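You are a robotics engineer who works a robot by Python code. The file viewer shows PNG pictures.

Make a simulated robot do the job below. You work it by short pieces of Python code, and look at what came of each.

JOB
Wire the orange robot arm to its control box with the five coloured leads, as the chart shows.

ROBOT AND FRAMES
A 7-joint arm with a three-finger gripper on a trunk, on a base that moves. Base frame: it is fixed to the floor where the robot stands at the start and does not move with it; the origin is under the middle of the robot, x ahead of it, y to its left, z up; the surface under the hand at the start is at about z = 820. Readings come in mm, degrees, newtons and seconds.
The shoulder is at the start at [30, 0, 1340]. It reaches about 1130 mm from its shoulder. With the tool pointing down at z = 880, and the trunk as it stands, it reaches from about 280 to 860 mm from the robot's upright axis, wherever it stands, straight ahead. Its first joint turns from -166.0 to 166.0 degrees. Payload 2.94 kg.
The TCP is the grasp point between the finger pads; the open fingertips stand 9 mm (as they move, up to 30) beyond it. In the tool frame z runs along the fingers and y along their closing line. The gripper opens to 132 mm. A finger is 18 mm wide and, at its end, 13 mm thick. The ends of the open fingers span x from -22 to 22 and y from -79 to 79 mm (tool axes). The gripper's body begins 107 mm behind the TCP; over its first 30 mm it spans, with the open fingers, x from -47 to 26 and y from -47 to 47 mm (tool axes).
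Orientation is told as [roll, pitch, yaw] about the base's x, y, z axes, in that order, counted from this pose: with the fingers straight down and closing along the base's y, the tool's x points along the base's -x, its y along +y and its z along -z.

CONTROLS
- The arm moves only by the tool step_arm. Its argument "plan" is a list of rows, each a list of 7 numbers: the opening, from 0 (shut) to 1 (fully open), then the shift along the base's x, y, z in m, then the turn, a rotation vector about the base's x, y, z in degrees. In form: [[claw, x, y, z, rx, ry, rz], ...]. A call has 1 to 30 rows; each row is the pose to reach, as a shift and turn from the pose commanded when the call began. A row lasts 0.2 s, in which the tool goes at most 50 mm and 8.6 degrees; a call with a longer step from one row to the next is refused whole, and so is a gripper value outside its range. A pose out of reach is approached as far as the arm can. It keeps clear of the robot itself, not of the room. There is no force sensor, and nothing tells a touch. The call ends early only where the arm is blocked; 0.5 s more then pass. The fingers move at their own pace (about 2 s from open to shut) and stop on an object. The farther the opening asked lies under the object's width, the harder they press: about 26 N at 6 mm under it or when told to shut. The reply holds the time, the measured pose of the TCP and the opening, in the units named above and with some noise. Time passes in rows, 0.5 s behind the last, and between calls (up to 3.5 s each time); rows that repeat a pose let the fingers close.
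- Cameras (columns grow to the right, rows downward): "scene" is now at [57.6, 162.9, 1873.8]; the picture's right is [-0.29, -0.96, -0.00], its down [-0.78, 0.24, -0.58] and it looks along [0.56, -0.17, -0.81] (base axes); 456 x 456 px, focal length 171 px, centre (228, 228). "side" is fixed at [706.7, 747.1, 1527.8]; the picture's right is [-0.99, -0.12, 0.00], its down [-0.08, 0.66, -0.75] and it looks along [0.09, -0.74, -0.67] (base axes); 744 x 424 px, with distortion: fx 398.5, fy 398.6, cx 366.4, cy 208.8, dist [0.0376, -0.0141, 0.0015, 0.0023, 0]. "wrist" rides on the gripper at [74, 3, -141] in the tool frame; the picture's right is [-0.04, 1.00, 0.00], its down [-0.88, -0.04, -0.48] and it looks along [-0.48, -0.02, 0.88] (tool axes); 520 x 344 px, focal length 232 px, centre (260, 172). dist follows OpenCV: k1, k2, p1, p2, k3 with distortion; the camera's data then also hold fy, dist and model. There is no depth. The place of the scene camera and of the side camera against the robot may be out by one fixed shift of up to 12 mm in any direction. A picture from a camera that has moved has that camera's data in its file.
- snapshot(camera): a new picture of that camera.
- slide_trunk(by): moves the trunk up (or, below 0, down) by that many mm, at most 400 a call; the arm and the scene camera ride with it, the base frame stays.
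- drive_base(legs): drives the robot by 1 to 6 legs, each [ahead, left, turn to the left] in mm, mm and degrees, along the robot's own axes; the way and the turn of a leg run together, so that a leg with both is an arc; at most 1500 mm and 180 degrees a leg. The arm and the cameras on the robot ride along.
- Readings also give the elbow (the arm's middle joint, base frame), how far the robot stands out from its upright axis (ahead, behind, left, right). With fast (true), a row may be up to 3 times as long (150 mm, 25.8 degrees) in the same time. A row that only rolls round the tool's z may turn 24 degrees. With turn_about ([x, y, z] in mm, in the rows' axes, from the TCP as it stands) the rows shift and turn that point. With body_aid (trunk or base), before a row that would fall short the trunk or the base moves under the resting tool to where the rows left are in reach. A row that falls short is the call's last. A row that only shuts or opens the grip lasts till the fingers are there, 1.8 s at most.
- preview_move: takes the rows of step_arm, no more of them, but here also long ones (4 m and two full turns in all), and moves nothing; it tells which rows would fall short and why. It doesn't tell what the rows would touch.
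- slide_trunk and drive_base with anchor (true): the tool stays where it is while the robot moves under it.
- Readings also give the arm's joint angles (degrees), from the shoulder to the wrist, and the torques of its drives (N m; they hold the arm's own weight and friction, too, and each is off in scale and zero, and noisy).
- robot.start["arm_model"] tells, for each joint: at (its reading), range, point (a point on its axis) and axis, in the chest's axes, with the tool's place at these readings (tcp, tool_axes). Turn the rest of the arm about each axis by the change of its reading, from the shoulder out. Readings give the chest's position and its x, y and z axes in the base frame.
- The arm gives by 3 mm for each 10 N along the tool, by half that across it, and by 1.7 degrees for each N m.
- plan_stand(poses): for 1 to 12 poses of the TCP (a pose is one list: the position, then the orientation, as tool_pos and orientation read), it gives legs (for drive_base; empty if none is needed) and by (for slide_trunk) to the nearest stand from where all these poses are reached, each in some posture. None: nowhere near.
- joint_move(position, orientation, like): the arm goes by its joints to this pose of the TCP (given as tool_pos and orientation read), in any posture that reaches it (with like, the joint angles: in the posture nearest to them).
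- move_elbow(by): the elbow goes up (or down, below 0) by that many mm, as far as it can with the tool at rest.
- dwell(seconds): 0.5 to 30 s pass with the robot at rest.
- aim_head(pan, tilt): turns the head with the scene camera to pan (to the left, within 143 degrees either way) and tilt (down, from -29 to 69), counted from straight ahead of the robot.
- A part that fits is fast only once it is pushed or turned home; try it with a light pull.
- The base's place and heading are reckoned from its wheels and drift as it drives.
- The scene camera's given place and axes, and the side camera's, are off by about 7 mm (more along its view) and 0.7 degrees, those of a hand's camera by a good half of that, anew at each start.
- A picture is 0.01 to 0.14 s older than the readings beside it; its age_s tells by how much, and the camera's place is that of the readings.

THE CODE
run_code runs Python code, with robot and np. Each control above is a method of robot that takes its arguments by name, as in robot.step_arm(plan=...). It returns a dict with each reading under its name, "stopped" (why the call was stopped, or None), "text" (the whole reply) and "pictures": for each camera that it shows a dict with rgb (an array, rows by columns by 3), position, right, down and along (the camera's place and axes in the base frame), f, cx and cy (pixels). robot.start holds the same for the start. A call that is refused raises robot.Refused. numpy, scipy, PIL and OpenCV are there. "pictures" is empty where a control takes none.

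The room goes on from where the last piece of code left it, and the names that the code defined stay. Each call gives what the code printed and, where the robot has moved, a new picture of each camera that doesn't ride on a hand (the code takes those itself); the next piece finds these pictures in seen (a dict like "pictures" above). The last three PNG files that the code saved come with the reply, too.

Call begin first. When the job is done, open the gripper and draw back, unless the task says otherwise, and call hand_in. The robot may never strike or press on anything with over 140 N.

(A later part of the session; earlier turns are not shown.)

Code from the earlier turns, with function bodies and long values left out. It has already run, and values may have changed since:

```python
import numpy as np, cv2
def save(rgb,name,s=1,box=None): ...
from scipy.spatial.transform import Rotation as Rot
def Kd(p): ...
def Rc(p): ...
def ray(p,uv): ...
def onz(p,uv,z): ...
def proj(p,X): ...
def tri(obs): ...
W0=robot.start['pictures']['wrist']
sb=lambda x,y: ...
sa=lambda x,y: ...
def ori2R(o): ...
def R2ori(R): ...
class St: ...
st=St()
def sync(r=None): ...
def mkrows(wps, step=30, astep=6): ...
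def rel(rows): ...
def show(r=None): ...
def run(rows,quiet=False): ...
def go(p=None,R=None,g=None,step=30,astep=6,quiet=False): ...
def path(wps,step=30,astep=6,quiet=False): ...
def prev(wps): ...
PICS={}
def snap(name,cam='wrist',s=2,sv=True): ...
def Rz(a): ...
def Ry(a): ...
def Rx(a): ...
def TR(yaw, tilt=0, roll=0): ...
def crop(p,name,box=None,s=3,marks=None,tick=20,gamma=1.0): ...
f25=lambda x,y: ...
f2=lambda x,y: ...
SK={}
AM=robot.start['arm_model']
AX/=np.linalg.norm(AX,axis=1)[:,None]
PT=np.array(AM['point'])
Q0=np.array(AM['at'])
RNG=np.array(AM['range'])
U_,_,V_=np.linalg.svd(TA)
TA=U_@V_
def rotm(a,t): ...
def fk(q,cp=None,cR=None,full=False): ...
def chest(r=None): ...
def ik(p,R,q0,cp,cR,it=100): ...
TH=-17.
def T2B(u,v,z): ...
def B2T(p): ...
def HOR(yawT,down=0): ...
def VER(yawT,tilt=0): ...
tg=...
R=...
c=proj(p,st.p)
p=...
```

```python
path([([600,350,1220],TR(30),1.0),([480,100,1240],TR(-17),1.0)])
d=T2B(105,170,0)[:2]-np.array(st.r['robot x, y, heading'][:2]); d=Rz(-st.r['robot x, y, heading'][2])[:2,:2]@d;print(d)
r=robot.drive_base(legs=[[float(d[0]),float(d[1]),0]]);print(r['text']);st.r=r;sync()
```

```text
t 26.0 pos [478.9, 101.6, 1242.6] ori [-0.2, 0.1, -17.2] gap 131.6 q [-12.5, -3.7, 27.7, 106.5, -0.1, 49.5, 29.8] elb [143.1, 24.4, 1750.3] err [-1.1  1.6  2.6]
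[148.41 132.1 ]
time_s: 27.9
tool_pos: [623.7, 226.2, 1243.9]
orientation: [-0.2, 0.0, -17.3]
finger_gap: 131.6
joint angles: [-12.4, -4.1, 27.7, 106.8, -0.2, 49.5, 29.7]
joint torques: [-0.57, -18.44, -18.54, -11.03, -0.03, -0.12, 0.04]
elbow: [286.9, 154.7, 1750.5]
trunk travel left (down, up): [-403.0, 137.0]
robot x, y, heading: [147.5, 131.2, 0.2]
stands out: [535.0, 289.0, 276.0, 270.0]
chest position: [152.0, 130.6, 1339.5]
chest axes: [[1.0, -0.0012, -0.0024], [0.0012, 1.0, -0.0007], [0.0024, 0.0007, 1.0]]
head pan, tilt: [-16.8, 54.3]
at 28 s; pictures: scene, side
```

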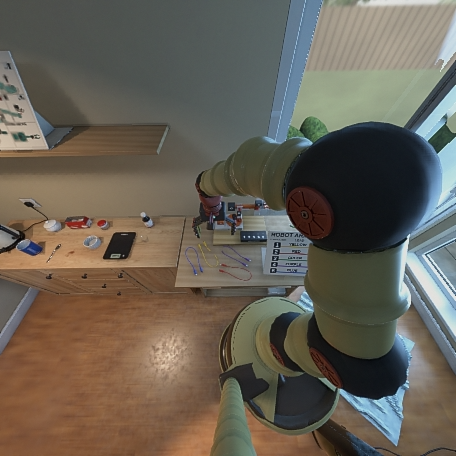

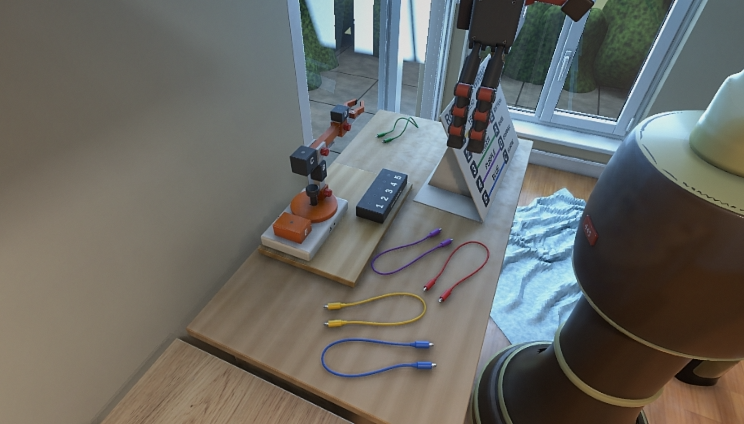

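```python
def boxpts(x0,x1,y0,y1,z0,z1,d=10):
    g=[np.linspace(a,b,max(2,int(np.ceil((b-a)/d))+1)) for a,b in((x0,x1),(y0,y1),(z0,z1))]
    P=np.stack(np.meshgrid(*g,indexing='ij'),-1).reshape(-1,3)
    m=(P[:,0]==x0)|(P[:,0]==x1)|(P[:,1]==y0)|(P[:,1]==y1)|(P[:,2]==z0)|(P[:,2]==z1);return P[m]
def cylpts(r,z0,z1): return np.array([[r*np.cos(a),r*np.sin(a),z] for a in np.arange(0,6.28,.3) for z in np.linspace(z0,z1,5)])
def handpts(gap):
    h=gap/2; tip=30 if gap<70 else 30-(gap-70)/62*21+3
    F=[boxpts(-22,22,h,h+13,5,tip,6),boxpts(-22,22,h,h+19,-45,5),boxpts(-9,9,-h-13,-h,5,tip,6),boxpts(-9,9,-h-19,-h,-45,5)]
    for t in np.linspace(0,1,6):
        y=(h+12)*(1-t)+35*t; z=-45-62*t
        F+= [boxpts(-22,22,y-9,y+9,z-1,z),boxpts(-10,10,-y-9,-y+9,z-1,z)]
    sph=np.array([[np.cos(a)*np.cos(b),np.sin(a)*np.cos(b),np.sin(b)] for a in np.arange(0,6.28,.4) for b in np.arange(-1.4,1.5,.35)])*55+[0,0,-268]
    return {'fing':np.vstack(F),'body':np.vstack([boxpts(-27,26,-47,47,-165,-107),boxpts(-47,-26,-20,20,-160,-110)]),'wrist':np.vstack([cylpts(38,-200,-165),cylpts(48,-245,-200),sph]),'cam':boxpts(26,112,-25,25,-180,-128)}
OBS={'table':(422,950,-330,1400,700,820),'board':(695,925,78,470,820,837),'box':(712,790,80,256,837,875),'tbase':(822,925,255,425,837,862),'E':(848,905,372,418,862,908),
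'col':(838,905,250,335,862,950),'B':(848,905,250,283,950,1050),'C':(858,902,298,342,995,1047),'boom':(845,902,50,300,990,1055),'D':(860,902,124,165,1030,1067),'wall':(965,1100,-400,1400,0,2500)}
def sdbox(P,b):
    lo=np.array(b[0::2]);hi=np.array(b[1::2]);d=np.maximum(lo-P,P-hi)
    return np.linalg.norm(np.maximum(d,0),axis=1)+np.minimum(d.max(1),0)
def sdchart(P):
    o=np.array([490,0,822.]);e=np.array([150,0,272.]);L=np.linalg.norm(e);e=e/L;n=np.array([e[2],0,-e[0]])
    Q=np.c_[(P-o)@e,P[:,1],(P-o)@n]
    return np.minimum(sdbox(Q,(0,L,-290,128,-4,4)),np.minimum(sdbox(P,(490,678,-280,122,820,824)),sdbox(P,(560,660,-200,50,820,1000))))
def clear(p,R,gap=12,thr=25):
    out={}
    for k,P in handpts(gap).items():
        W=(P@R.T+p)@Rz(TH)
        for n,b in OBS.items():
            d=sdbox(W,b).min()
            if d<thr: out[k+'-'+n]=round(d,1)
        d=sdchart(W).min()
        if d<thr: out[k+'-chart']=round(d,1)
    return out
def check(wps,thr=25):
    rows=mkrows(wps,15,5);out={}
    for p,R,g in rows:
        for k,d in clear(p,R,g*132,thr).items(): out[k]=min(out.get(k,1e9),float(d))
    return out
def safe(wps,thr=15,step=30,astep=6,quiet=False):
    c=check(wps,thr)
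    if c: print('CLEAR?',c); raise RuntimeError('near')
    r=robot.preview_move(plan=rel(mkrows(wps,1e9,60)))
    if 'every row is in reach' not in r['text']: print(r['text']); raise RuntimeError('reach')
    return path(wps,step,astep,quiet)
def arm_clear(r=None):
    r=r or st.r; p,R,pts,ax=fk(r['joint angles'],*chest(r),True)
    P=np.vstack([np.linspace(pts[3],pts[4],6),np.linspace(pts[4],pts[5],12)])@Rz(TH)
    return sdchart(P).min()-60
safe([(T2B(860,280,1150),VER(0,-20),None)]);snap('v1',s=2)
safe([(T2B(760,260,1100),VER(-30,0),None),(T2B(755,190,960),VER(-30,0),None)]);snap('v2',s=2)
safe([(T2B(760,330,930),VER(-10,20),None)]);snap('v3',s=2)
```

```text
CLEAR? {'wrist-wall': -41.6, 'body-wall': 6.1}
Traceback (most recent call last):
  File "code10", line 49, in <module>
    safe([(T2B(860,280,1150),VER(0,-20),None)]);snap('v1',s=2)
    ~~~~^^^^^^^^^^^^^^^^^^^^^^^^^^^^^^^^^^^^^^^
  File "code10", line 41, in safe
    if c: print('CLEAR?',c); raise RuntimeError('near')
                             ^^^^^^^^^^^^^^^^^^^^^^^^^^
RuntimeError: near
at 28 s; pictures: none, as the robot has not moved
```

```python
safe([(T2B(850,280,1130),VER(0,-3),None)]);snap('v1',s=2)
safe([(T2B(760,260,1100),VER(-30,0),None),(T2B(755,215,960),VER(-30,0),None)]);snap('v2',s=2)
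safe([(T2B(760,330,930),VER(-10,20),None)]);snap('v3',s=2)
```

```text
t 31.4 pos [899.0, 22.1, 1127.0] ori [-0.2, 3.2, -17.3] gap 131.6 q [8.7, 41.4, 18.6, 61.8, 0.4, 61.1, 8.2] elb [534.3, 74.7, 1581.8] err [ 4.28  2.85 -3.  ]
t 34.2 pos [788.2, -12.8, 958.7] ori [0.2, 0.1, -46.8] gap 131.6 q [13.3, 37.3, 32.9, 76.7, 0.6, 32.9, 33.0] elb [528.5, 44.9, 1555.0] err [ 3.33  2.34 -1.3 ]
t 35.8 pos [825.8, 96.0, 927.7] ori [0.1, -19.8, -26.9] gap 131.6 q [-0.6, 28.4, 52.5, 71.6, -43.3, 13.0, 68.7] elb [511.5, 132.4, 1530.8] err [ 2.53  2.62 -2.3 ]
at 36 s; pictures: scene, side, v1.png, v2.png, v3.png
```

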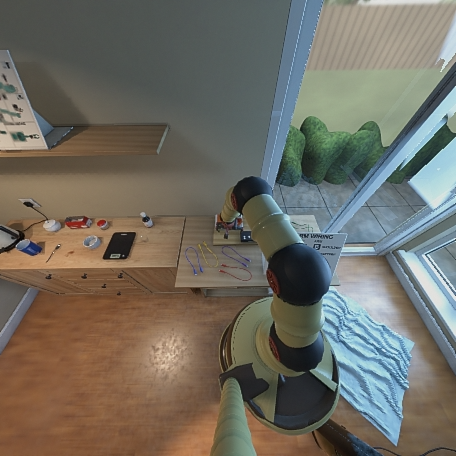

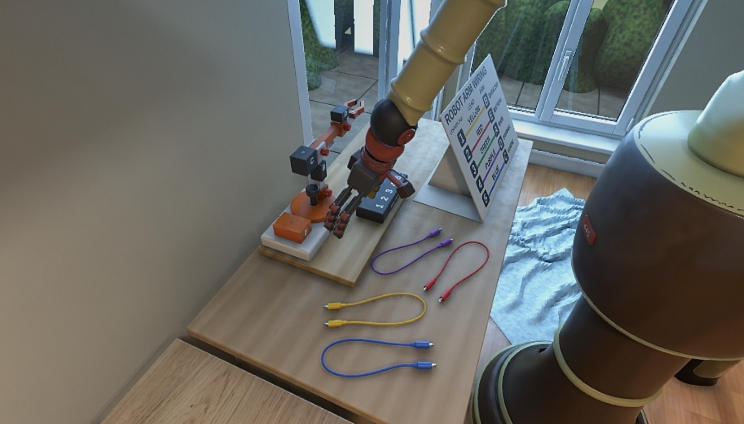

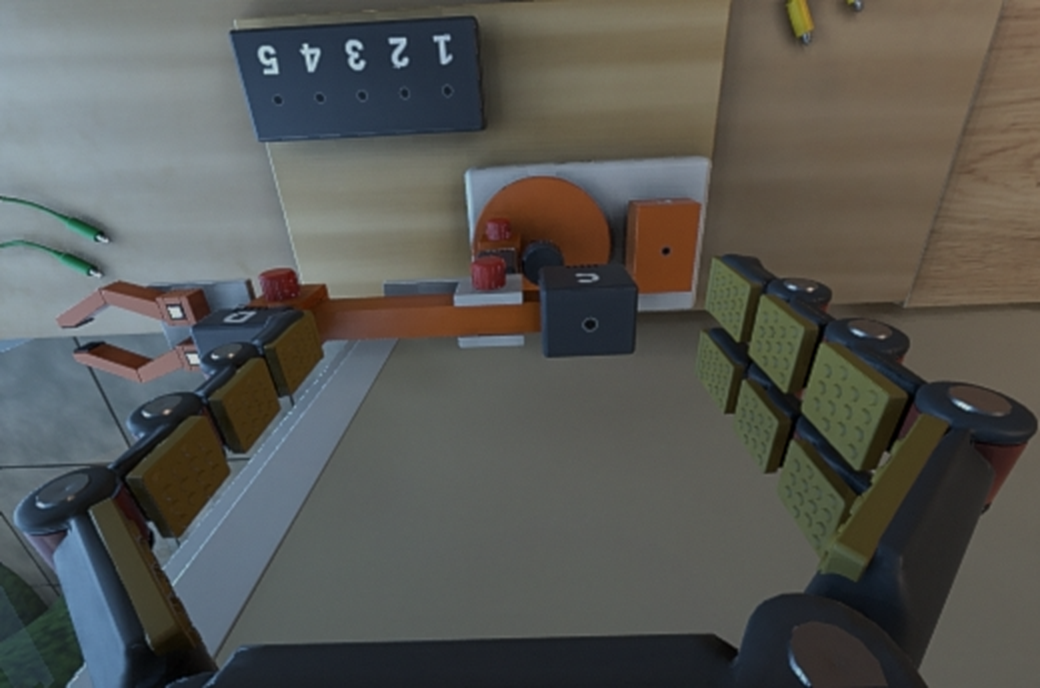

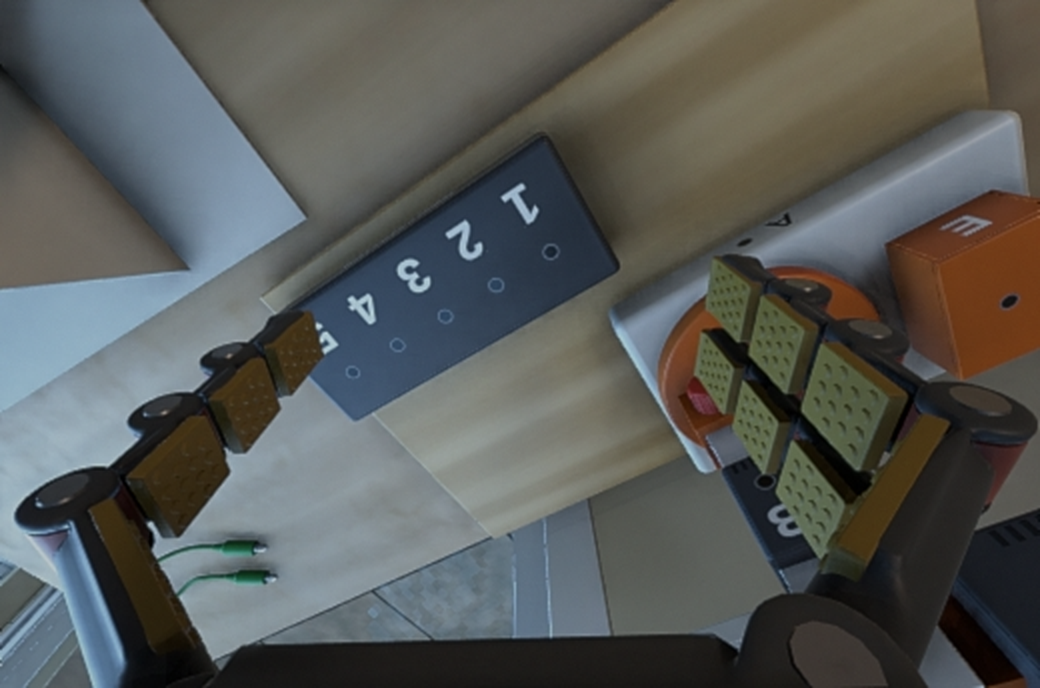

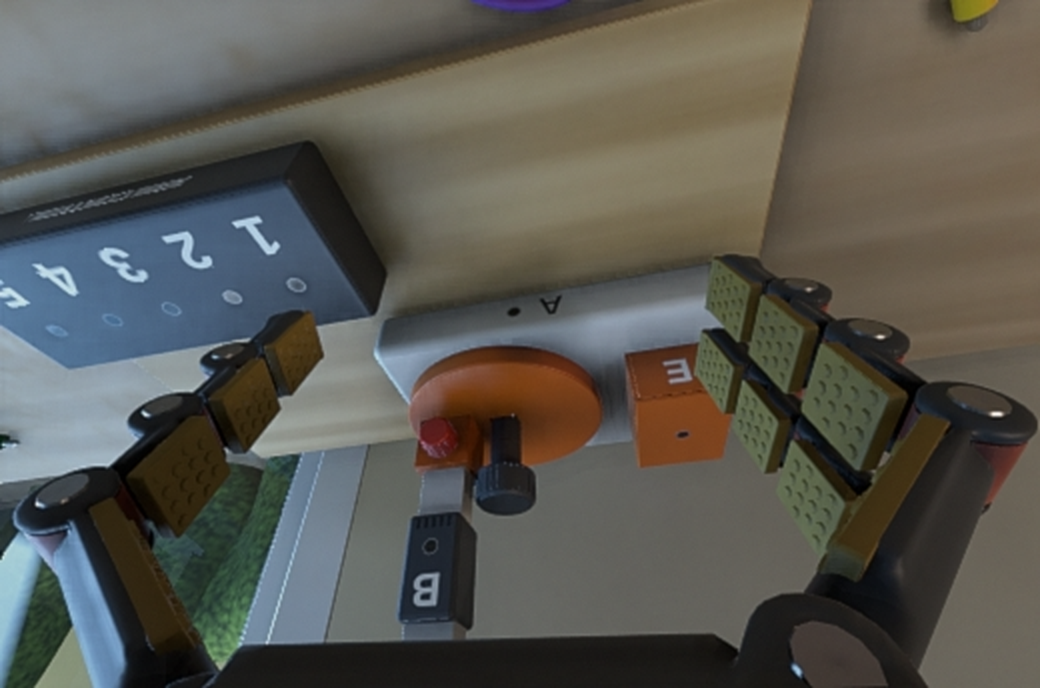

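```python
safe([(T2B(750,330,970),VER(-60,10),None),(T2B(770,330,960),VER(-75,20),None)]);snap('v4',s=2)
safe([(T2B(750,300,1130),VER(-60,5),None),(T2B(850,260,1130),VER(-70,10),None)]);snap('v5',s=2)
safe([(T2B(830,210,1130),VER(0,5),None)]);snap('v6',s=2)
```

```text
CLEAR? {'fing-col': 2.5, 'fing-C': 4.0}
Traceback (most recent call last):
  File "code12", line 2, in <module>
    safe([(T2B(750,330,970),VER(-60,10),None),(T2B(770,330,960),VER(-75,20),None)]);snap('v4',s=2)
    ~~~~^^^^^^^^^^^^^^^^^^^^^^^^^^^^^^^^^^^^^^^^^^^^^^^^^^^^^^^^^^^^^^^^^^^^^^^^^^^
  File "code10", line 41, in safe
    if c: print('CLEAR?',c); raise RuntimeError('near')
                             ^^^^^^^^^^^^^^^^^^^^^^^^^^
RuntimeError: near
at 36 s; pictures: none, as the robot has not moved
```

```python
safe([(T2B(830,190,1130),VER(80,5),None)]);snap('v7',s=2);print(arm_clear())
safe([(T2B(780,200,1130),VER(130,0),None)]);snap('v8',s=2);print(arm_clear())
safe([(T2B(810,100,1160),VER(60,0),None),(T2B(820,-110,1160),VER(0,0),None)]);snap('v9',s=2);print(arm_clear())
```

```text
CLEAR? {'fing-boom': -15.0, 'fing-D': 10.0}
Traceback (most recent call last):
  File "code13", line 2, in <module>
    safe([(T2B(830,190,1130),VER(80,5),None)]);snap('v7',s=2);print(arm_clear())
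    ~~~~^^^^^^^^^^^^^^^^^^^^^^^^^^^^^^^^^^^^^^
  File "code10", line 41, in safe
    if c: print('CLEAR?',c); raise RuntimeError('near')
                             ^^^^^^^^^^^^^^^^^^^^^^^^^^
RuntimeError: near
at 36 s; pictures: none, as the robot has not moved
```

```python
safe([(T2B(720,330,970),VER(-10,15),None),(T2B(735,330,960),VER(-70,15),None)]);snap('v4',s=2)
safe([(T2B(720,320,1130),VER(-60,5),None),(T2B(850,260,1130),VER(-70,10),None)]);snap('v5',s=2)
safe([(T2B(830,210,1130),VER(0,5),None)]);snap('v6',s=2)
```

```text
t 39.7 pos [802.1, 103.2, 958.4] ori [-0.2, -15.0, -86.8] gap 131.6 q [-3.9, 31.9, 45.7, 67.5, -25.0, 37.7, 111.1] elb [520.8, 153.7, 1537.3] err [ 2.73  2.51 -1.6 ]
t 43.1 pos [891.3, 3.8, 1125.9] ori [-0.4, -10.1, -86.9] gap 131.6 q [6.4, 33.0, 30.8, 59.5, -12.0, 55.4, 87.2] elb [516.6, 93.7, 1586.3] err [ 2.42  3.68 -4.1 ]
t 46.6 pos [856.6, -38.3, 1130.2] ori [-0.2, -5.0, -17.1] gap 131.6 q [13.8, 27.0, 32.6, 67.5, -0.6, 47.7, 3.6] elb [484.2, 53.4, 1612.8] err [1.47 3.54 0.2 ]
at 47 s; pictures: scene, side, v4.png, v5.png, v6.png
```

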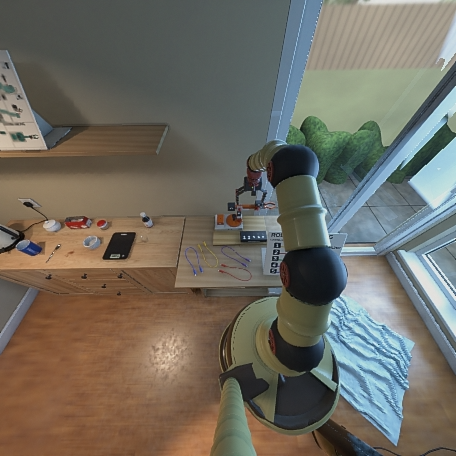

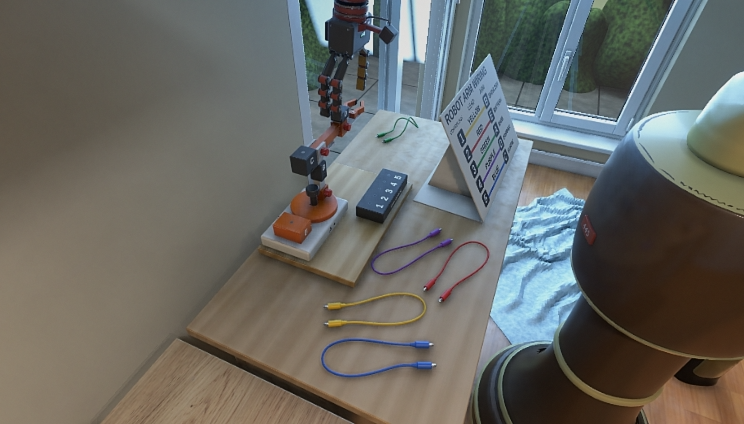

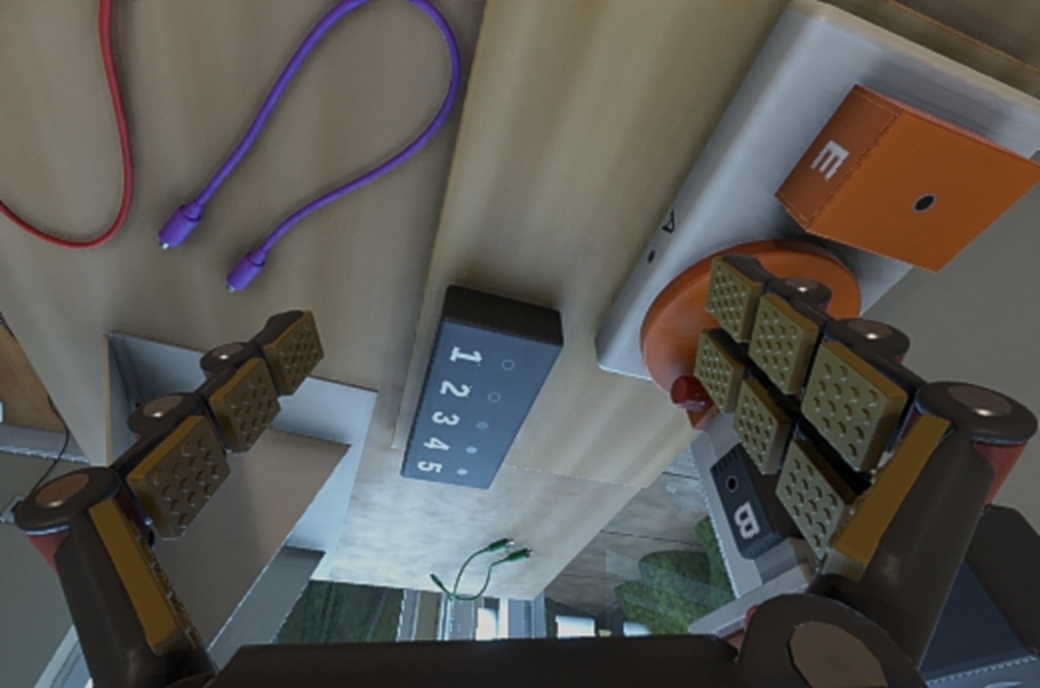

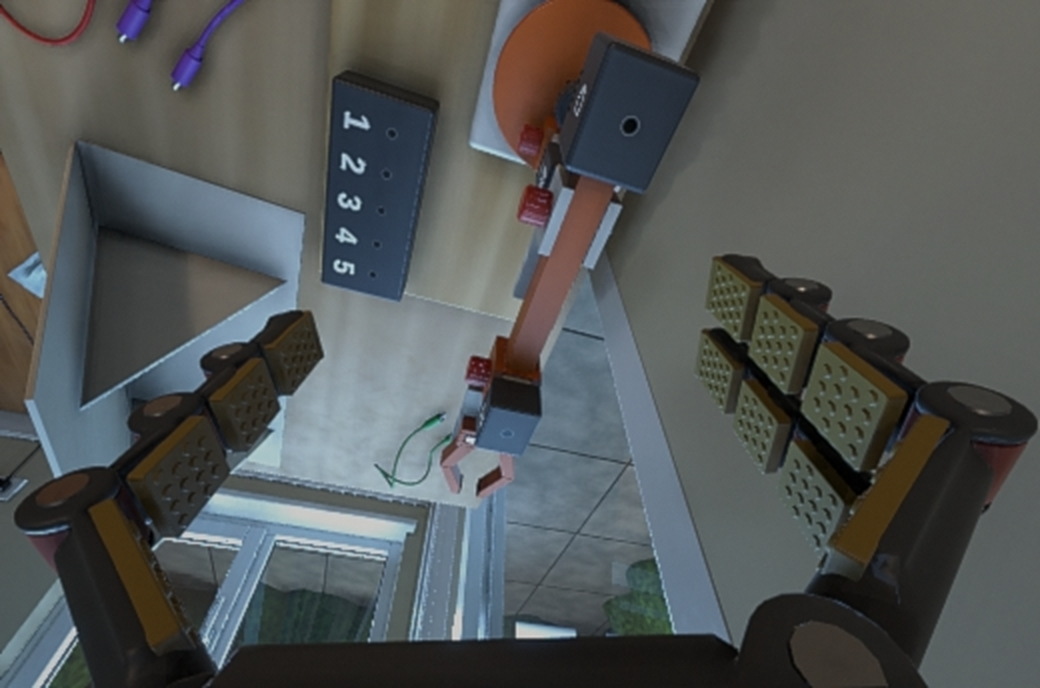

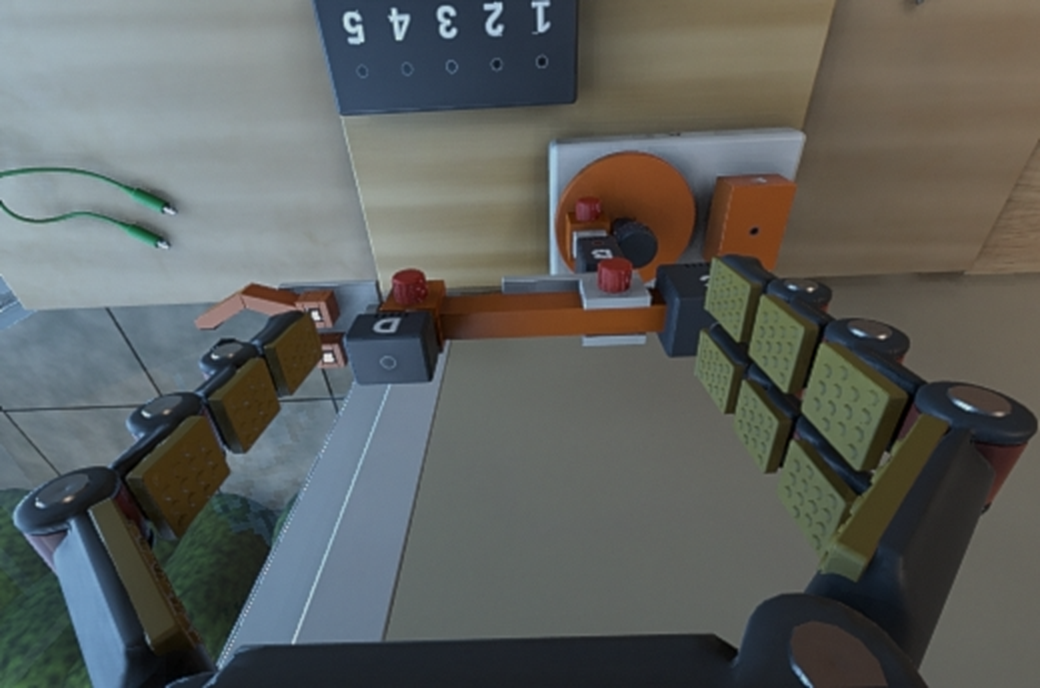

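```python
safe([(T2B(840,200,1130),VER(85,5),None)]);snap('v7',s=2);print(arm_clear())
safe([(T2B(780,200,1130),VER(130,0),None)]);snap('v8',s=2);print(arm_clear())
safe([(T2B(810,100,1160),VER(60,0),None),(T2B(820,-110,1160),VER(0,0),None)]);snap('v9',s=2);print(arm_clear())
```

```text
t 50.1 pos [864.7, -50.9, 1129.2] ori [0.1, -4.9, 68.2] gap 131.6 q [16.8, 32.0, 29.9, 62.3, 6.1, 55.3, -88.5] elb [496.7, 30.8, 1598.0] err [ 2.93  3.43 -0.8 ]
305.46602851961717
t 52.2 pos [808.7, -33.1, 1128.4] ori [-0.1, 0.0, 112.9] gap 131.6 q [14.5, 22.8, 34.6, 72.0, 0.1, 50.2, -127.6] elb [467.6, 54.6, 1629.4] err [ 4.31  3.69 -1.6 ]
284.0870163324838
t 57.4 pos [752.1, -340.7, 1159.7] ori [0.1, 0.2, -17.2] gap 131.6 q [39.3, 37.2, 24.6, 55.8, 0.1, 62.3, -22.3] elb [450.3, -92.0, 1587.7] err [ 0.09  4.24 -0.3 ]
319.75857345128657
at 57 s; pictures: scene, side, v7.png, v8.png, v9.png
```

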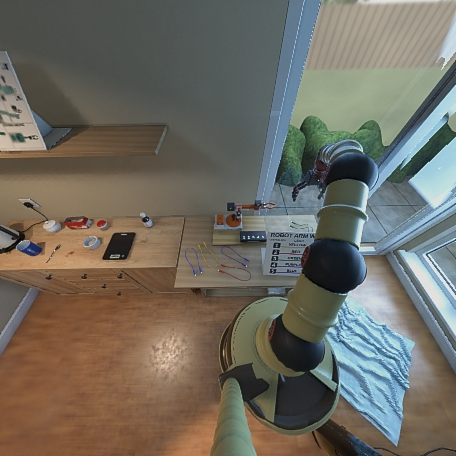

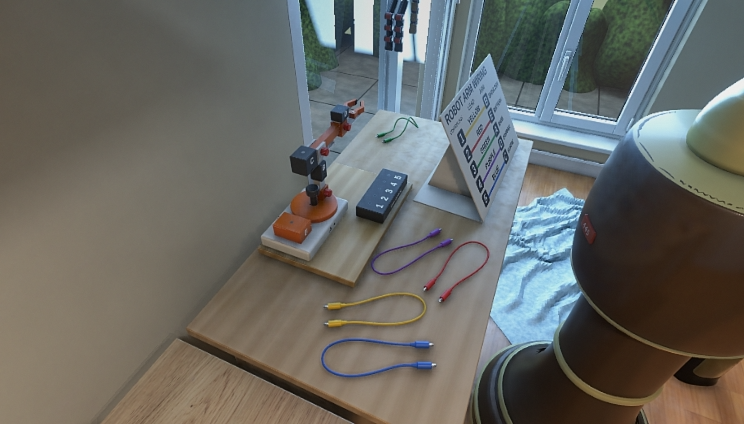

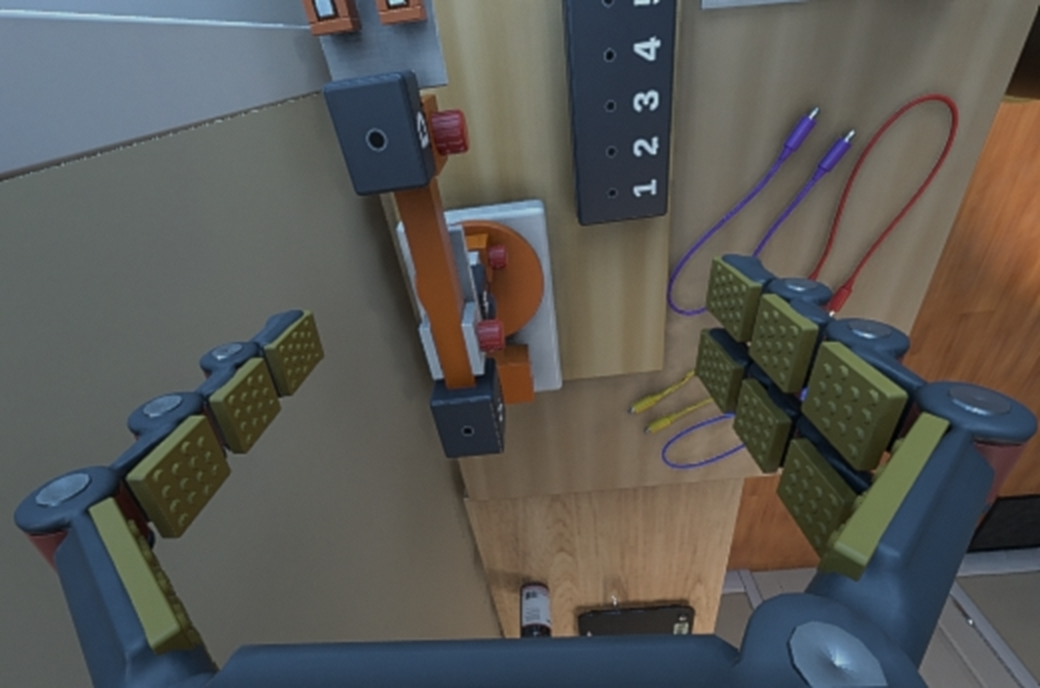

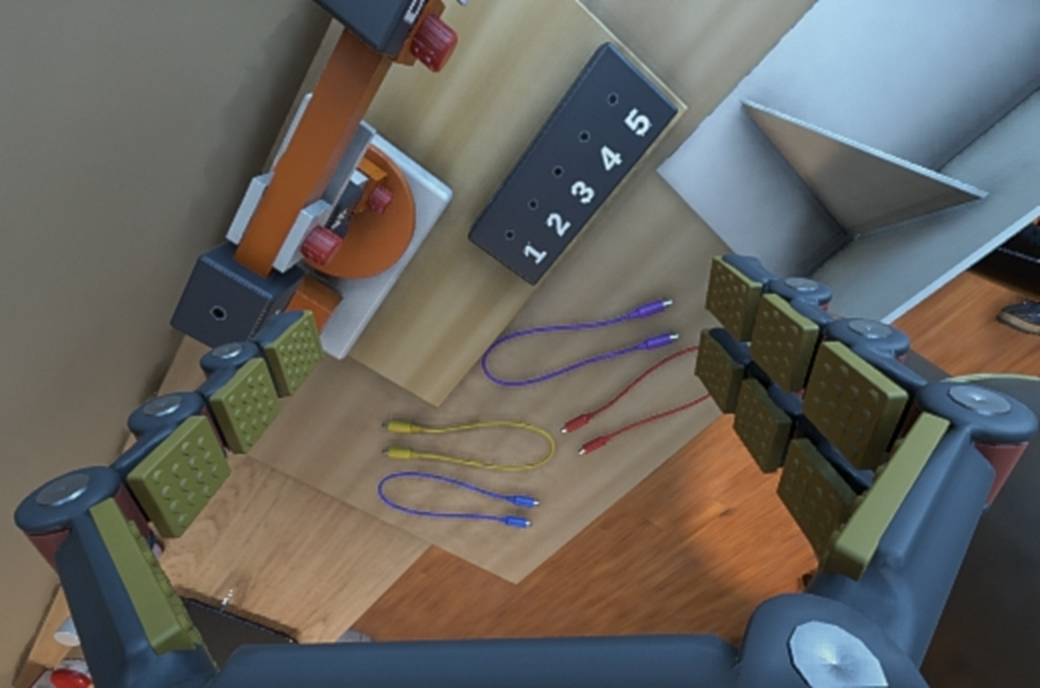

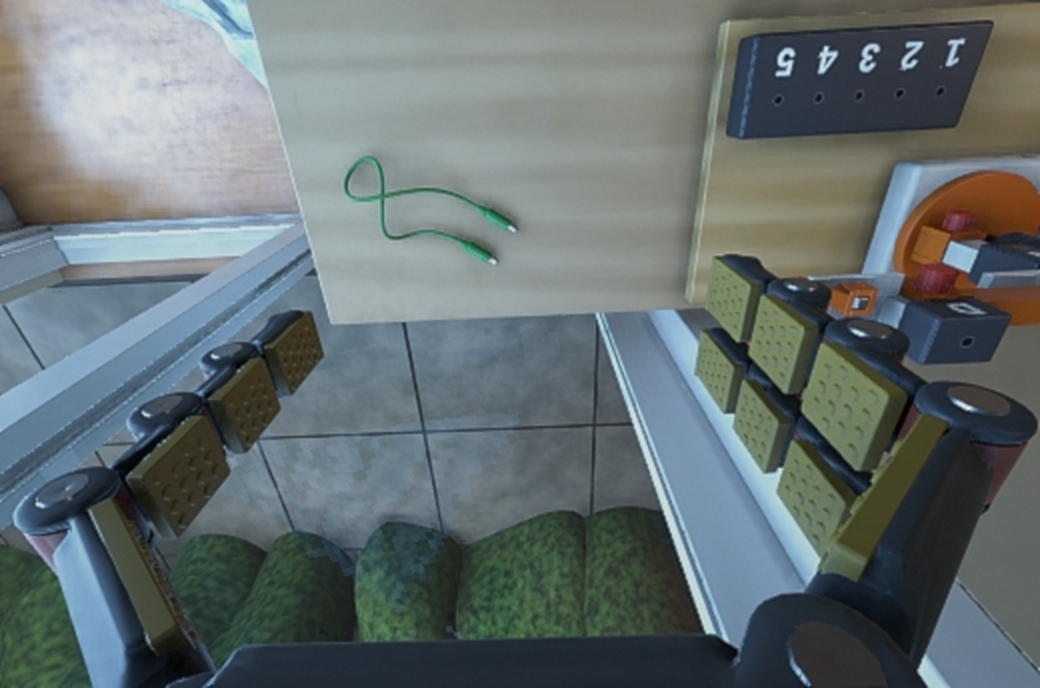

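```python
from scipy.ndimage import map_coordinates
from scipy.optimize import minimize,least_squares
FN=-T2B(1,0,0)
NRM={k:np.array([0,0,1.]) for k in '12345CDE'};NRM['A']=FN;NRM['B']=FN
def onplane(p,uv,X,n):
    o,v=ray(p,uv);return o+v*((X-o)@n)/(v@n)
def refine(p,uv0,X,n,rad=5.5,srch=1.5):
    g=p['rgb'].astype(float).mean(2)
    C=onplane(p,uv0,X,n); a=np.cross(n,[.3,.9,.1]);a/=np.linalg.norm(a);b=np.cross(n,a)
    rr=np.arange(.5,rad,.4);th=np.arange(0,6.283,.19635)
    D=(rr[:,None,None]*(np.cos(th)[None,:,None]*a+np.sin(th)[None,:,None]*b)).reshape(-1,3)
    uv=proj(p,C+D)-proj(p,C)
    def cost(c):
        q=uv+c; I=map_coordinates(g,[q[:,1],q[:,0]],order=3,mode='nearest',prefilter=False).reshape(len(rr),-1)
        I2=np.roll(I,len(th)//2,1); w=np.sqrt(rr)[:,None]
        return (((I-I2)*w)**2).sum()/((((I-I.mean())*w)**2).sum()+1e-6)
    cs=[np.array(uv0)+[i,j] for i in np.arange(-srch,srch+.1,.5) for j in np.arange(-srch,srch+.1,.5)]
    c0=min(cs,key=cost); r=minimize(cost,c0,method='Nelder-Mead',options=dict(initial_simplex=[c0,c0+[.3,0],c0+[0,.3]],xatol=.02,fatol=1e-4))
    return r.x,r.fun
raw={'v1':{'1':(447,91),'2':(404,93),'3':(362,95),'4':(320,97),'5':(277,99),'E':(665,250),'C':(590,324)},
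'v2':{'1':(550,251),'2':(496,285),'3':(445,316),'4':(397,345),'5':(352,372),'E':(1009,301),'A':(743,241),'B':(765,481)},
'v3':{'1':(296,285),'2':(232,297),'3':(171,309),'4':(112,320),'5':(56,331),'E':(683,434),'A':(514,312),'B':(430,546)},
'v4':{'1':(507,364),'2':(494,397),'3':(482,425),'4':(472,450),'5':(462,471),'E':(925,202),'A':(652,256),'B':(731,484)},
'v5':{'1':(392,133),'2':(386,174),'3':(381,210),'4':(377,244),'5':(372,274),'C':(630,125),'D':(506,433)},
'v6':{'1':(541,61),'2':(496,64),'3':(451,66),'4':(406,68),'5':(362,70),'E':(754,231),'D':(387,362)},
'v7':{'1':(612,192),'2':(611,151),'3':(610,105),'4':(609,55),'C':(467,430),'D':(376,139)},
'v8':{'1':(509,234),'2':(532,204),'3':(557,171),'4':(584,136),'5':(612,99),'C':(218,312)},
'v9':{'1':(940,90),'2':(899,93),'3':(858,95),'4':(818,97),'5':(778,100),'D':(967,341)}}
for k in SK:
    X,e=tri([(PICS[v],f2(*raw[v][k])) for v in raw if k in raw[v]]);SK[k]=X;print(k,B2T(X),e)
OBSV={}
for v in raw:
    for k in raw[v]:
        uv,c=refine(PICS[v],f2(*raw[v][k]),SK[k],NRM[k]); OBSV[v,k]=uv
        if c>.3 or np.linalg.norm(uv-f2(*raw[v][k]))>.7: print(v,k,uv-f2(*raw[v][k]),c)
for v in raw:
    p=PICS[v]; R=ori2R(p['r']['orientation']); print(v,R.T@(p['position']-p['r']['tool_pos']), Rot.from_matrix(R.T@Rc(p)).as_euler('xyz',degrees=True), Rot.from_matrix(p['cmd'][1].T@Rc(p)).as_euler('xyz',degrees=True))
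```

```text
1 [760.78 232.87 871.3 ] [ 4.35  0.81  4.02  2.28  5.77  3.61  6.33 10.01  5.36]
2 [760.91 200.44 871.9 ] [4.69 0.75 3.77 1.9  5.83 3.43 6.45 9.92 4.75]
3 [760.85 167.96 871.77] [4.47 0.93 3.68 1.75 6.35 3.55 6.63 9.84 4.64]
4 [760.83 135.53 872.11] [4.29 1.25 3.58 1.41 5.78 3.78 6.66 9.48 4.74]
5 [759.76 104.04 873.32] [ 4.7   1.31  2.79  2.2   5.53  3.33 10.54  2.79]
A [816.96 319.99 852.26] [1.17 3.38 2.42]
B [867.02 265.41 954.61] [1.48 2.81 1.74]
C [ 887.58  321.89 1040.21] [5.2  5.84 3.13 6.27]
D [ 883.06  143.23 1064.59] [4.02 3.28 6.74 3.92]
E [881.91 398.46 901.91] [3.   2.21 2.3  4.46 1.54]
v2 B [-0.3  -0.18] 0.8389847423662551
v3 1 [-0.03 -0.21] 0.4725960847336767
v3 5 [ 0.13 -0.37] 0.6273982252938727
v4 2 [-0.1 -0.1] 0.319094655367138
v6 D [ 0.31 -0.02] 0.9868654846402051
v1 [  74.94    1.37 -140.34] [-28.31  -0.04  92.34] [-28.12  -0.23  92.64]
v2 [  73.79    1.92 -138.67] [-28.22  -0.02  92.59] [-28.11   0.17  92.39]
v3 [  73.88    1.62 -139.15] [-28.31  -0.05  92.63] [-28.1    0.08  92.53]
v4 [  74.26    2.13 -139.07] [-28.44  -0.07  92.57] [-28.45  -0.21  92.37]
v5 [  73.35    3.76 -140.16] [-28.29   0.15  92.45] [-28.41  -0.22  92.35]
v6 [  74.16    1.55 -137.89] [-28.39   0.01  92.48] [-28.4   -0.2   92.58]
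v7 [  76.44    3.94 -138.23] [-28.45  -0.01  92.52] [-28.34   0.1   92.32]
v8 [  73.76    5.29 -139.51] [-28.44  -0.07  92.53] [-28.45  -0.17  92.63]
v9 [  73.35    2.29 -139.04] [-28.37   0.02  92.36] [-28.16   0.11  92.56]
at 57 s; pictures: none, as the robot has not moved
```

```python
KS=list(SK); VS=list(raw)
def corr(p,x,dv=None):
    q=dict(p); R=Rc(p); pos=np.array(p['position'])+R@x[:3]; R=R@Rot.from_rotvec(np.radians(x[3:6])).as_matrix()
    if dv is not None: pos=pos+dv[:3]; R=Rot.from_rotvec(np.radians(dv[3:])).as_matrix()@R
    q.update(position=pos,right=R[:,0],down=R[:,1],along=R[:,2],f=p['f']*(1+x[6]/100),cx=p['cx']+x[7],cy=p['cy']+x[8],dist=np.array([x[9]/100,0,0,0,0])); return q
def ba(free_int=True,pv=0.0,verbose=True):
    def res(z):
        x=z[:10];X=z[10:10+3*len(KS)].reshape(-1,3);dv=z[10+3*len(KS):].reshape(-1,6);out=[]
        for i,v in enumerate(VS):
            q=corr(PICS[v],x,dv[i] if pv else None); ks=[k for k in KS if (v,k) in OBSV]
            out.append((np.atleast_2d(proj(q,X[[KS.index(k) for k in ks]]))-np.array([OBSV[v,k] for k in ks])).ravel()/0.2)
        out.append(x/np.array([10,10,10,2,2,2]+([2,2,2,3] if free_int else [.001,.001,.001,.001])))
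        if pv: out.append((dv/np.array([1,1,1,.1,.1,.1])/pv).ravel())
        return np.concatenate(out)
    z0=np.r_[np.zeros(10),np.array([SK[k] for k in KS]).ravel(),np.zeros(6*len(VS) if pv else 0)]
    s=least_squares(res,z0,loss='soft_l1',f_scale=2)
    n=2*len(OBSV);sd=np.sqrt(np.diag(np.linalg.inv(s.jac.T@s.jac)))
    print('rms px',0.2*np.sqrt((s.fun[:n]**2).mean()),'x',s.x[:10],'sd',sd[:10])
    X=s.x[10:10+3*len(KS)].reshape(-1,3)
    if verbose:
        for k,a in zip(KS,X): print(k,B2T(a))
        if pv: print(s.x[10+3*len(KS):].reshape(-1,6))
    return s.x[:10],dict(zip(KS,X))
ba(False,0,False);ba(True,0,False);x,XS=ba(False,1);x,XS=ba(True,1)
```

```text
rms px 0.3369794249139375 x [ 5.48 -0.81  8.03 -0.29 -0.17  0.15  0.   -0.    0.    0.  ] sd [0.17 0.31 0.34 0.03 0.03 0.02 0.   0.   0.   0.  ]
rms px 0.30744804227145967 x [ 4.71 -0.28  7.17 -0.42 -0.13  0.12  0.19 -0.51  1.07  0.26] sd [0.26 0.34 0.57 0.1  0.04 0.02 0.21 0.24 0.48 0.11]
rms px 0.04187427887730082 x [ 4.62  0.9   6.13 -0.18 -0.02  0.15  0.   -0.   -0.   -0.  ] sd [0.68 1.86 2.83 0.07 0.12 0.16 0.   0.   0.   0.  ]
1 [764.08 235.39 873.2 ]
2 [763.97 203.42 873.24]
3 [763.98 171.46 873.23]
4 [763.88 139.48 873.15]
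5 [763.84 107.47 872.99]
A [819.62 321.28 854.8 ]
B [868.65 268.13 954.21]
C [ 885.27  321.16 1042.79]
D [ 884.84  146.47 1063.2 ]
E [884.96 399.02 902.73]
[[ 0.32  0.13 -0.7   0.04 -0.03 -0.01]
 [-0.39  0.54  0.29  0.01  0.02 -0.  ]
 [ 0.12  0.6   0.61 -0.04  0.02  0.04]
 [ 0.27 -0.28  0.09  0.02 -0.04 -0.02]
 [-1.1  -0.03  0.11 -0.03  0.    0.02]
 [ 0.47  0.33  0.03 -0.01  0.03  0.02]
 [-0.07 -0.36  0.17 -0.01 -0.    0.01]
 [ 0.09 -0.29 -0.07 -0.01  0.01 -0.01]
 [ 0.16 -0.62 -0.55 -0.03 -0.01 -0.04]]
rms px 0.04127695341958407 x [ 4.46  1.01  5.78 -0.14 -0.06  0.13  0.21 -0.34 -0.04  0.02] sd [0.73 1.89 2.85 0.14 0.15 0.17 0.34 0.54 0.77 0.17]
1 [764.11 235.37 873.2 ]
2 [764.   203.42 873.24]
3 [764.02 171.48 873.24]
4 [763.93 139.52 873.17]
5 [763.91 107.55 873.01]
A [819.58 321.23 854.8 ]
B [868.65 268.11 954.11]
C [ 885.21  321.12 1042.72]
D [ 884.89  146.47 1063.15]
E [884.95 398.93 902.57]
[[ 0.27  0.13 -0.75  0.03 -0.03 -0.01]
 [-0.38  0.54  0.31  0.01  0.01 -0.  ]
 [ 0.12  0.47  0.5  -0.03  0.01  0.04]
 [ 0.32 -0.21  0.13 -0.   -0.02 -0.03]
 [-1.08 -0.02  0.19 -0.03  0.01  0.01]
 [ 0.44  0.3   0.03 -0.01  0.02  0.03]
 [-0.13 -0.31  0.16 -0.02 -0.   -0.  ]
 [ 0.1  -0.28 -0.23 -0.01  0.   -0.01]
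 [ 0.2  -0.62 -0.36 -0.01 -0.   -0.04]]
at 57 s; pictures: none, as the robot has not moved
```

```python
CAL,SK=ba(False,1,False)
safe([(T2B(760,150,1180),VER(40,0),None),(T2B(680,330,1130),VER(135,0),None),(T2B(690,330,1020),HOR(-45,45),None)]);snap('v10',s=2)
safe([(T2B(700,290,960),HOR(-45,0),None)]);snap('v11',s=2)
print(st.r['text'])
```

```text
rms px 0.04187427887730082 x [ 4.62  0.9   6.13 -0.18 -0.02  0.15  0.   -0.   -0.   -0.  ] sd [0.68 1.86 2.83 0.07 0.12 0.16 0.   0.   0.   0.  ]
t 65.6 pos [759.6, 118.6, 1020.5] ori [-0.2, 44.9, 117.7] gap 131.6 q [-17.4, 13.7, 62.9, 75.5, -72.8, 46.6, -38.8] elb [441.5, 209.9, 1557.6] err [3.27 4.76 0.5 ]
t 67.6 pos [756.9, 77.1, 958.2] ori [-176.6, 89.8, -58.7] gap 131.6 q [-22.0, 45.9, 69.2, 51.1, -95.8, 88.8, -13.4] elb [498.3, 255.0, 1352.6] err [ 2.7   4.43 -1.8 ]
time_s: 67.6
tool_pos: [756.9, 77.1, 958.2]
orientation: [-176.6, 89.8, -58.7]
finger_gap: 131.6
joint angles: [-22.0, 45.9, 69.2, 51.1, -95.8, 88.8, -13.4]
joint torques: [0.19, -32.32, -15.76, -4.35, -0.61, 2.5, -0.02]
elbow: [498.3, 255.0, 1352.6]
joints allow a turn about the tool's z of: [190.0, -170.0]
trunk travel left (down, up): [-393.0, 147.0]
robot x, y, heading: [147.2, 131.0, 0.2]
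stands out: [683.0, 288.0, 279.0, 270.0]
chest position: [155.2, 132.3, 1328.5]
chest axes: [[1.0, -0.0012, -0.0055], [0.0012, 1.0, -0.0024], [0.0055, 0.0024, 1.0]]
head pan, tilt: [-16.8, 54.3]
at 68 s; pictures: scene, side, v10.png, v11.png
```

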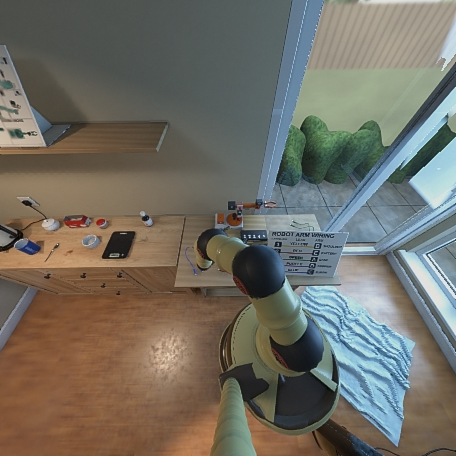

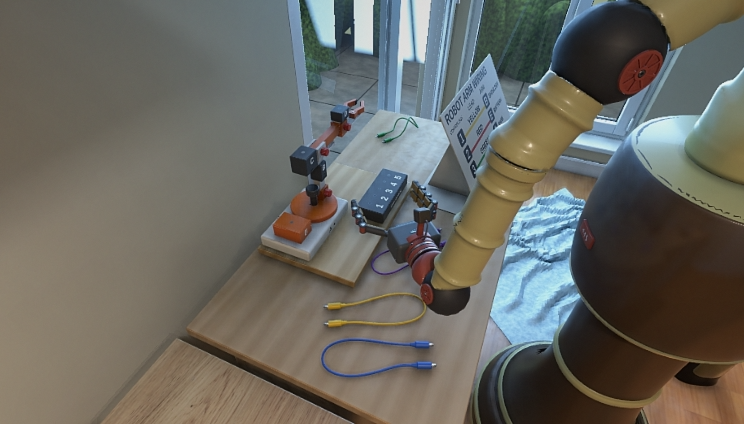

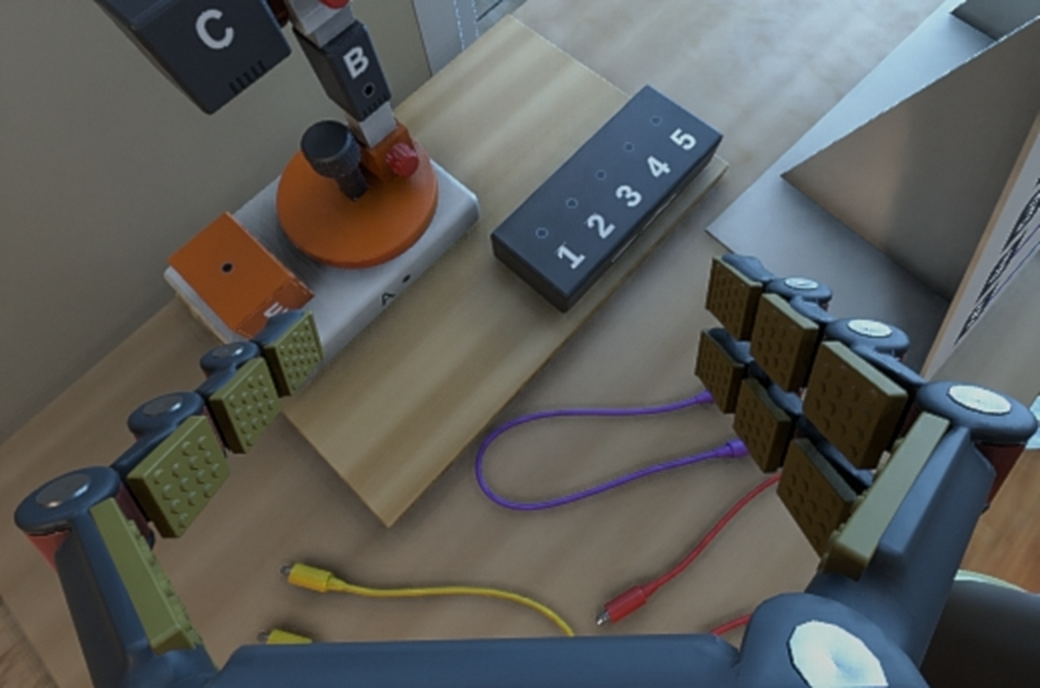

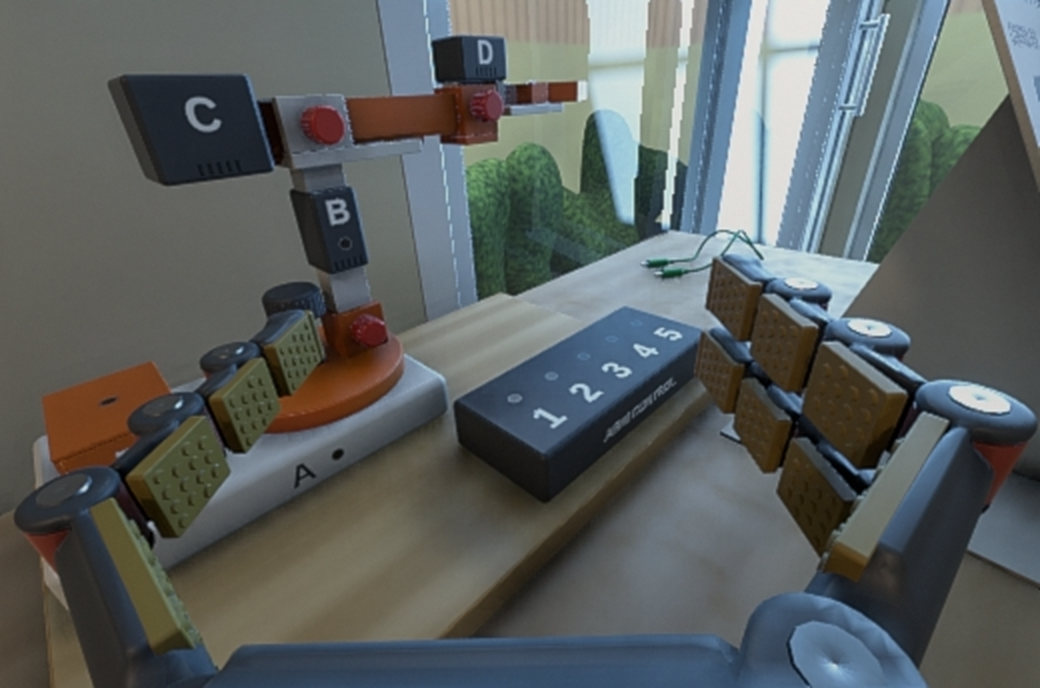

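```python
safe([(T2B(760,440,970),HOR(-25,0),None)]);snap('v12',s=2)
safe([(T2B(740,420,1120),HOR(-35,0),None),(T2B(810,380,1120),HOR(-45,0),None)]);snap('v13',s=2)
safe([(T2B(800,230,1130),HOR(-45,0),None)]);snap('v14',s=2)
def addobs(v,ks,thr=.45):
    q=corr(PICS[v],CAL)
    for k in ks:
        u0=proj(q,SK[k]); uv,c=refine(q,u0,SK[k],NRM[k],srch=3); print(v,k,uv,uv-u0,round(c,2))
        if c<thr: OBSV[v,k]=uv
    if v not in VS: VS.append(v)
addobs('v10','12345ABE');addobs('v11','1234ABE')
```

```text
t 69.4 pos [858.9, 201.0, 969.9] ori [-152.2, 89.8, -14.3] gap 131.6 q [-27.6, 49.9, 63.3, 47.3, -109.5, 83.6, -17.9] elb [498.3, 295.0, 1348.0] err [ 3.46  2.43 -0.1 ]
t 71.6 pos [889.5, 128.4, 1119.2] ori [41.4, 89.9, 159.3] gap 131.6 q [-22.0, 38.8, 57.6, 49.4, -94.9, 86.5, -33.9] elb [507.9, 263.6, 1445.8] err [ 3.79  1.83 -0.8 ]
t 73.2 pos [833.9, -10.6, 1129.8] ori [31.2, 89.7, 149.6] gap 131.6 q [-10.2, 25.2, 66.1, 63.3, -106.4, 82.2, -24.2] elb [489.8, 187.1, 1490.7] err [ 1.61  3.35 -0.2 ]
v10 1 [270.45 116.  ] [ 0.51 -0.4 ] 0.16
v10 2 [285.47 101.12] [ 0.44 -0.46] 0.42
v10 3 [299.89  86.95] [ 0.37 -0.3 ] 0.25
v10 4 [313.99  73.07] [ 0.42 -0.4 ] 0.14
v10 5 [327.36  59.77] [ 0.25 -0.4 ] 0.07
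v10 A [202.83 138.96] [ 0.47 -0.27] 0.05
v10 B [183.93  44.64] [ 0.59 -0.08] 0.01
v10 E [113.17 133.41] [ 0.7  -0.19] 0.0
v11 1 [256.91 198.76] [0.22 0.61] 0.07
v11 2 [275.32 187.66] [0.13 0.76] 0.07
v11 3 [291.48 177.61] [0.22 0.53] 0.04
v11 4 [305.55 168.98] [0.08 0.48] 0.1
v11 A [168.5  226.88] [0.61 0.41] 0.06
v11 B [172.17 121.34] [0.49 0.81] 0.1
v11 E [ 53.88 200.18] [1.52 0.83] 0.0
at 73 s; pictures: scene, side, v12.png, v13.png, v14.png
```

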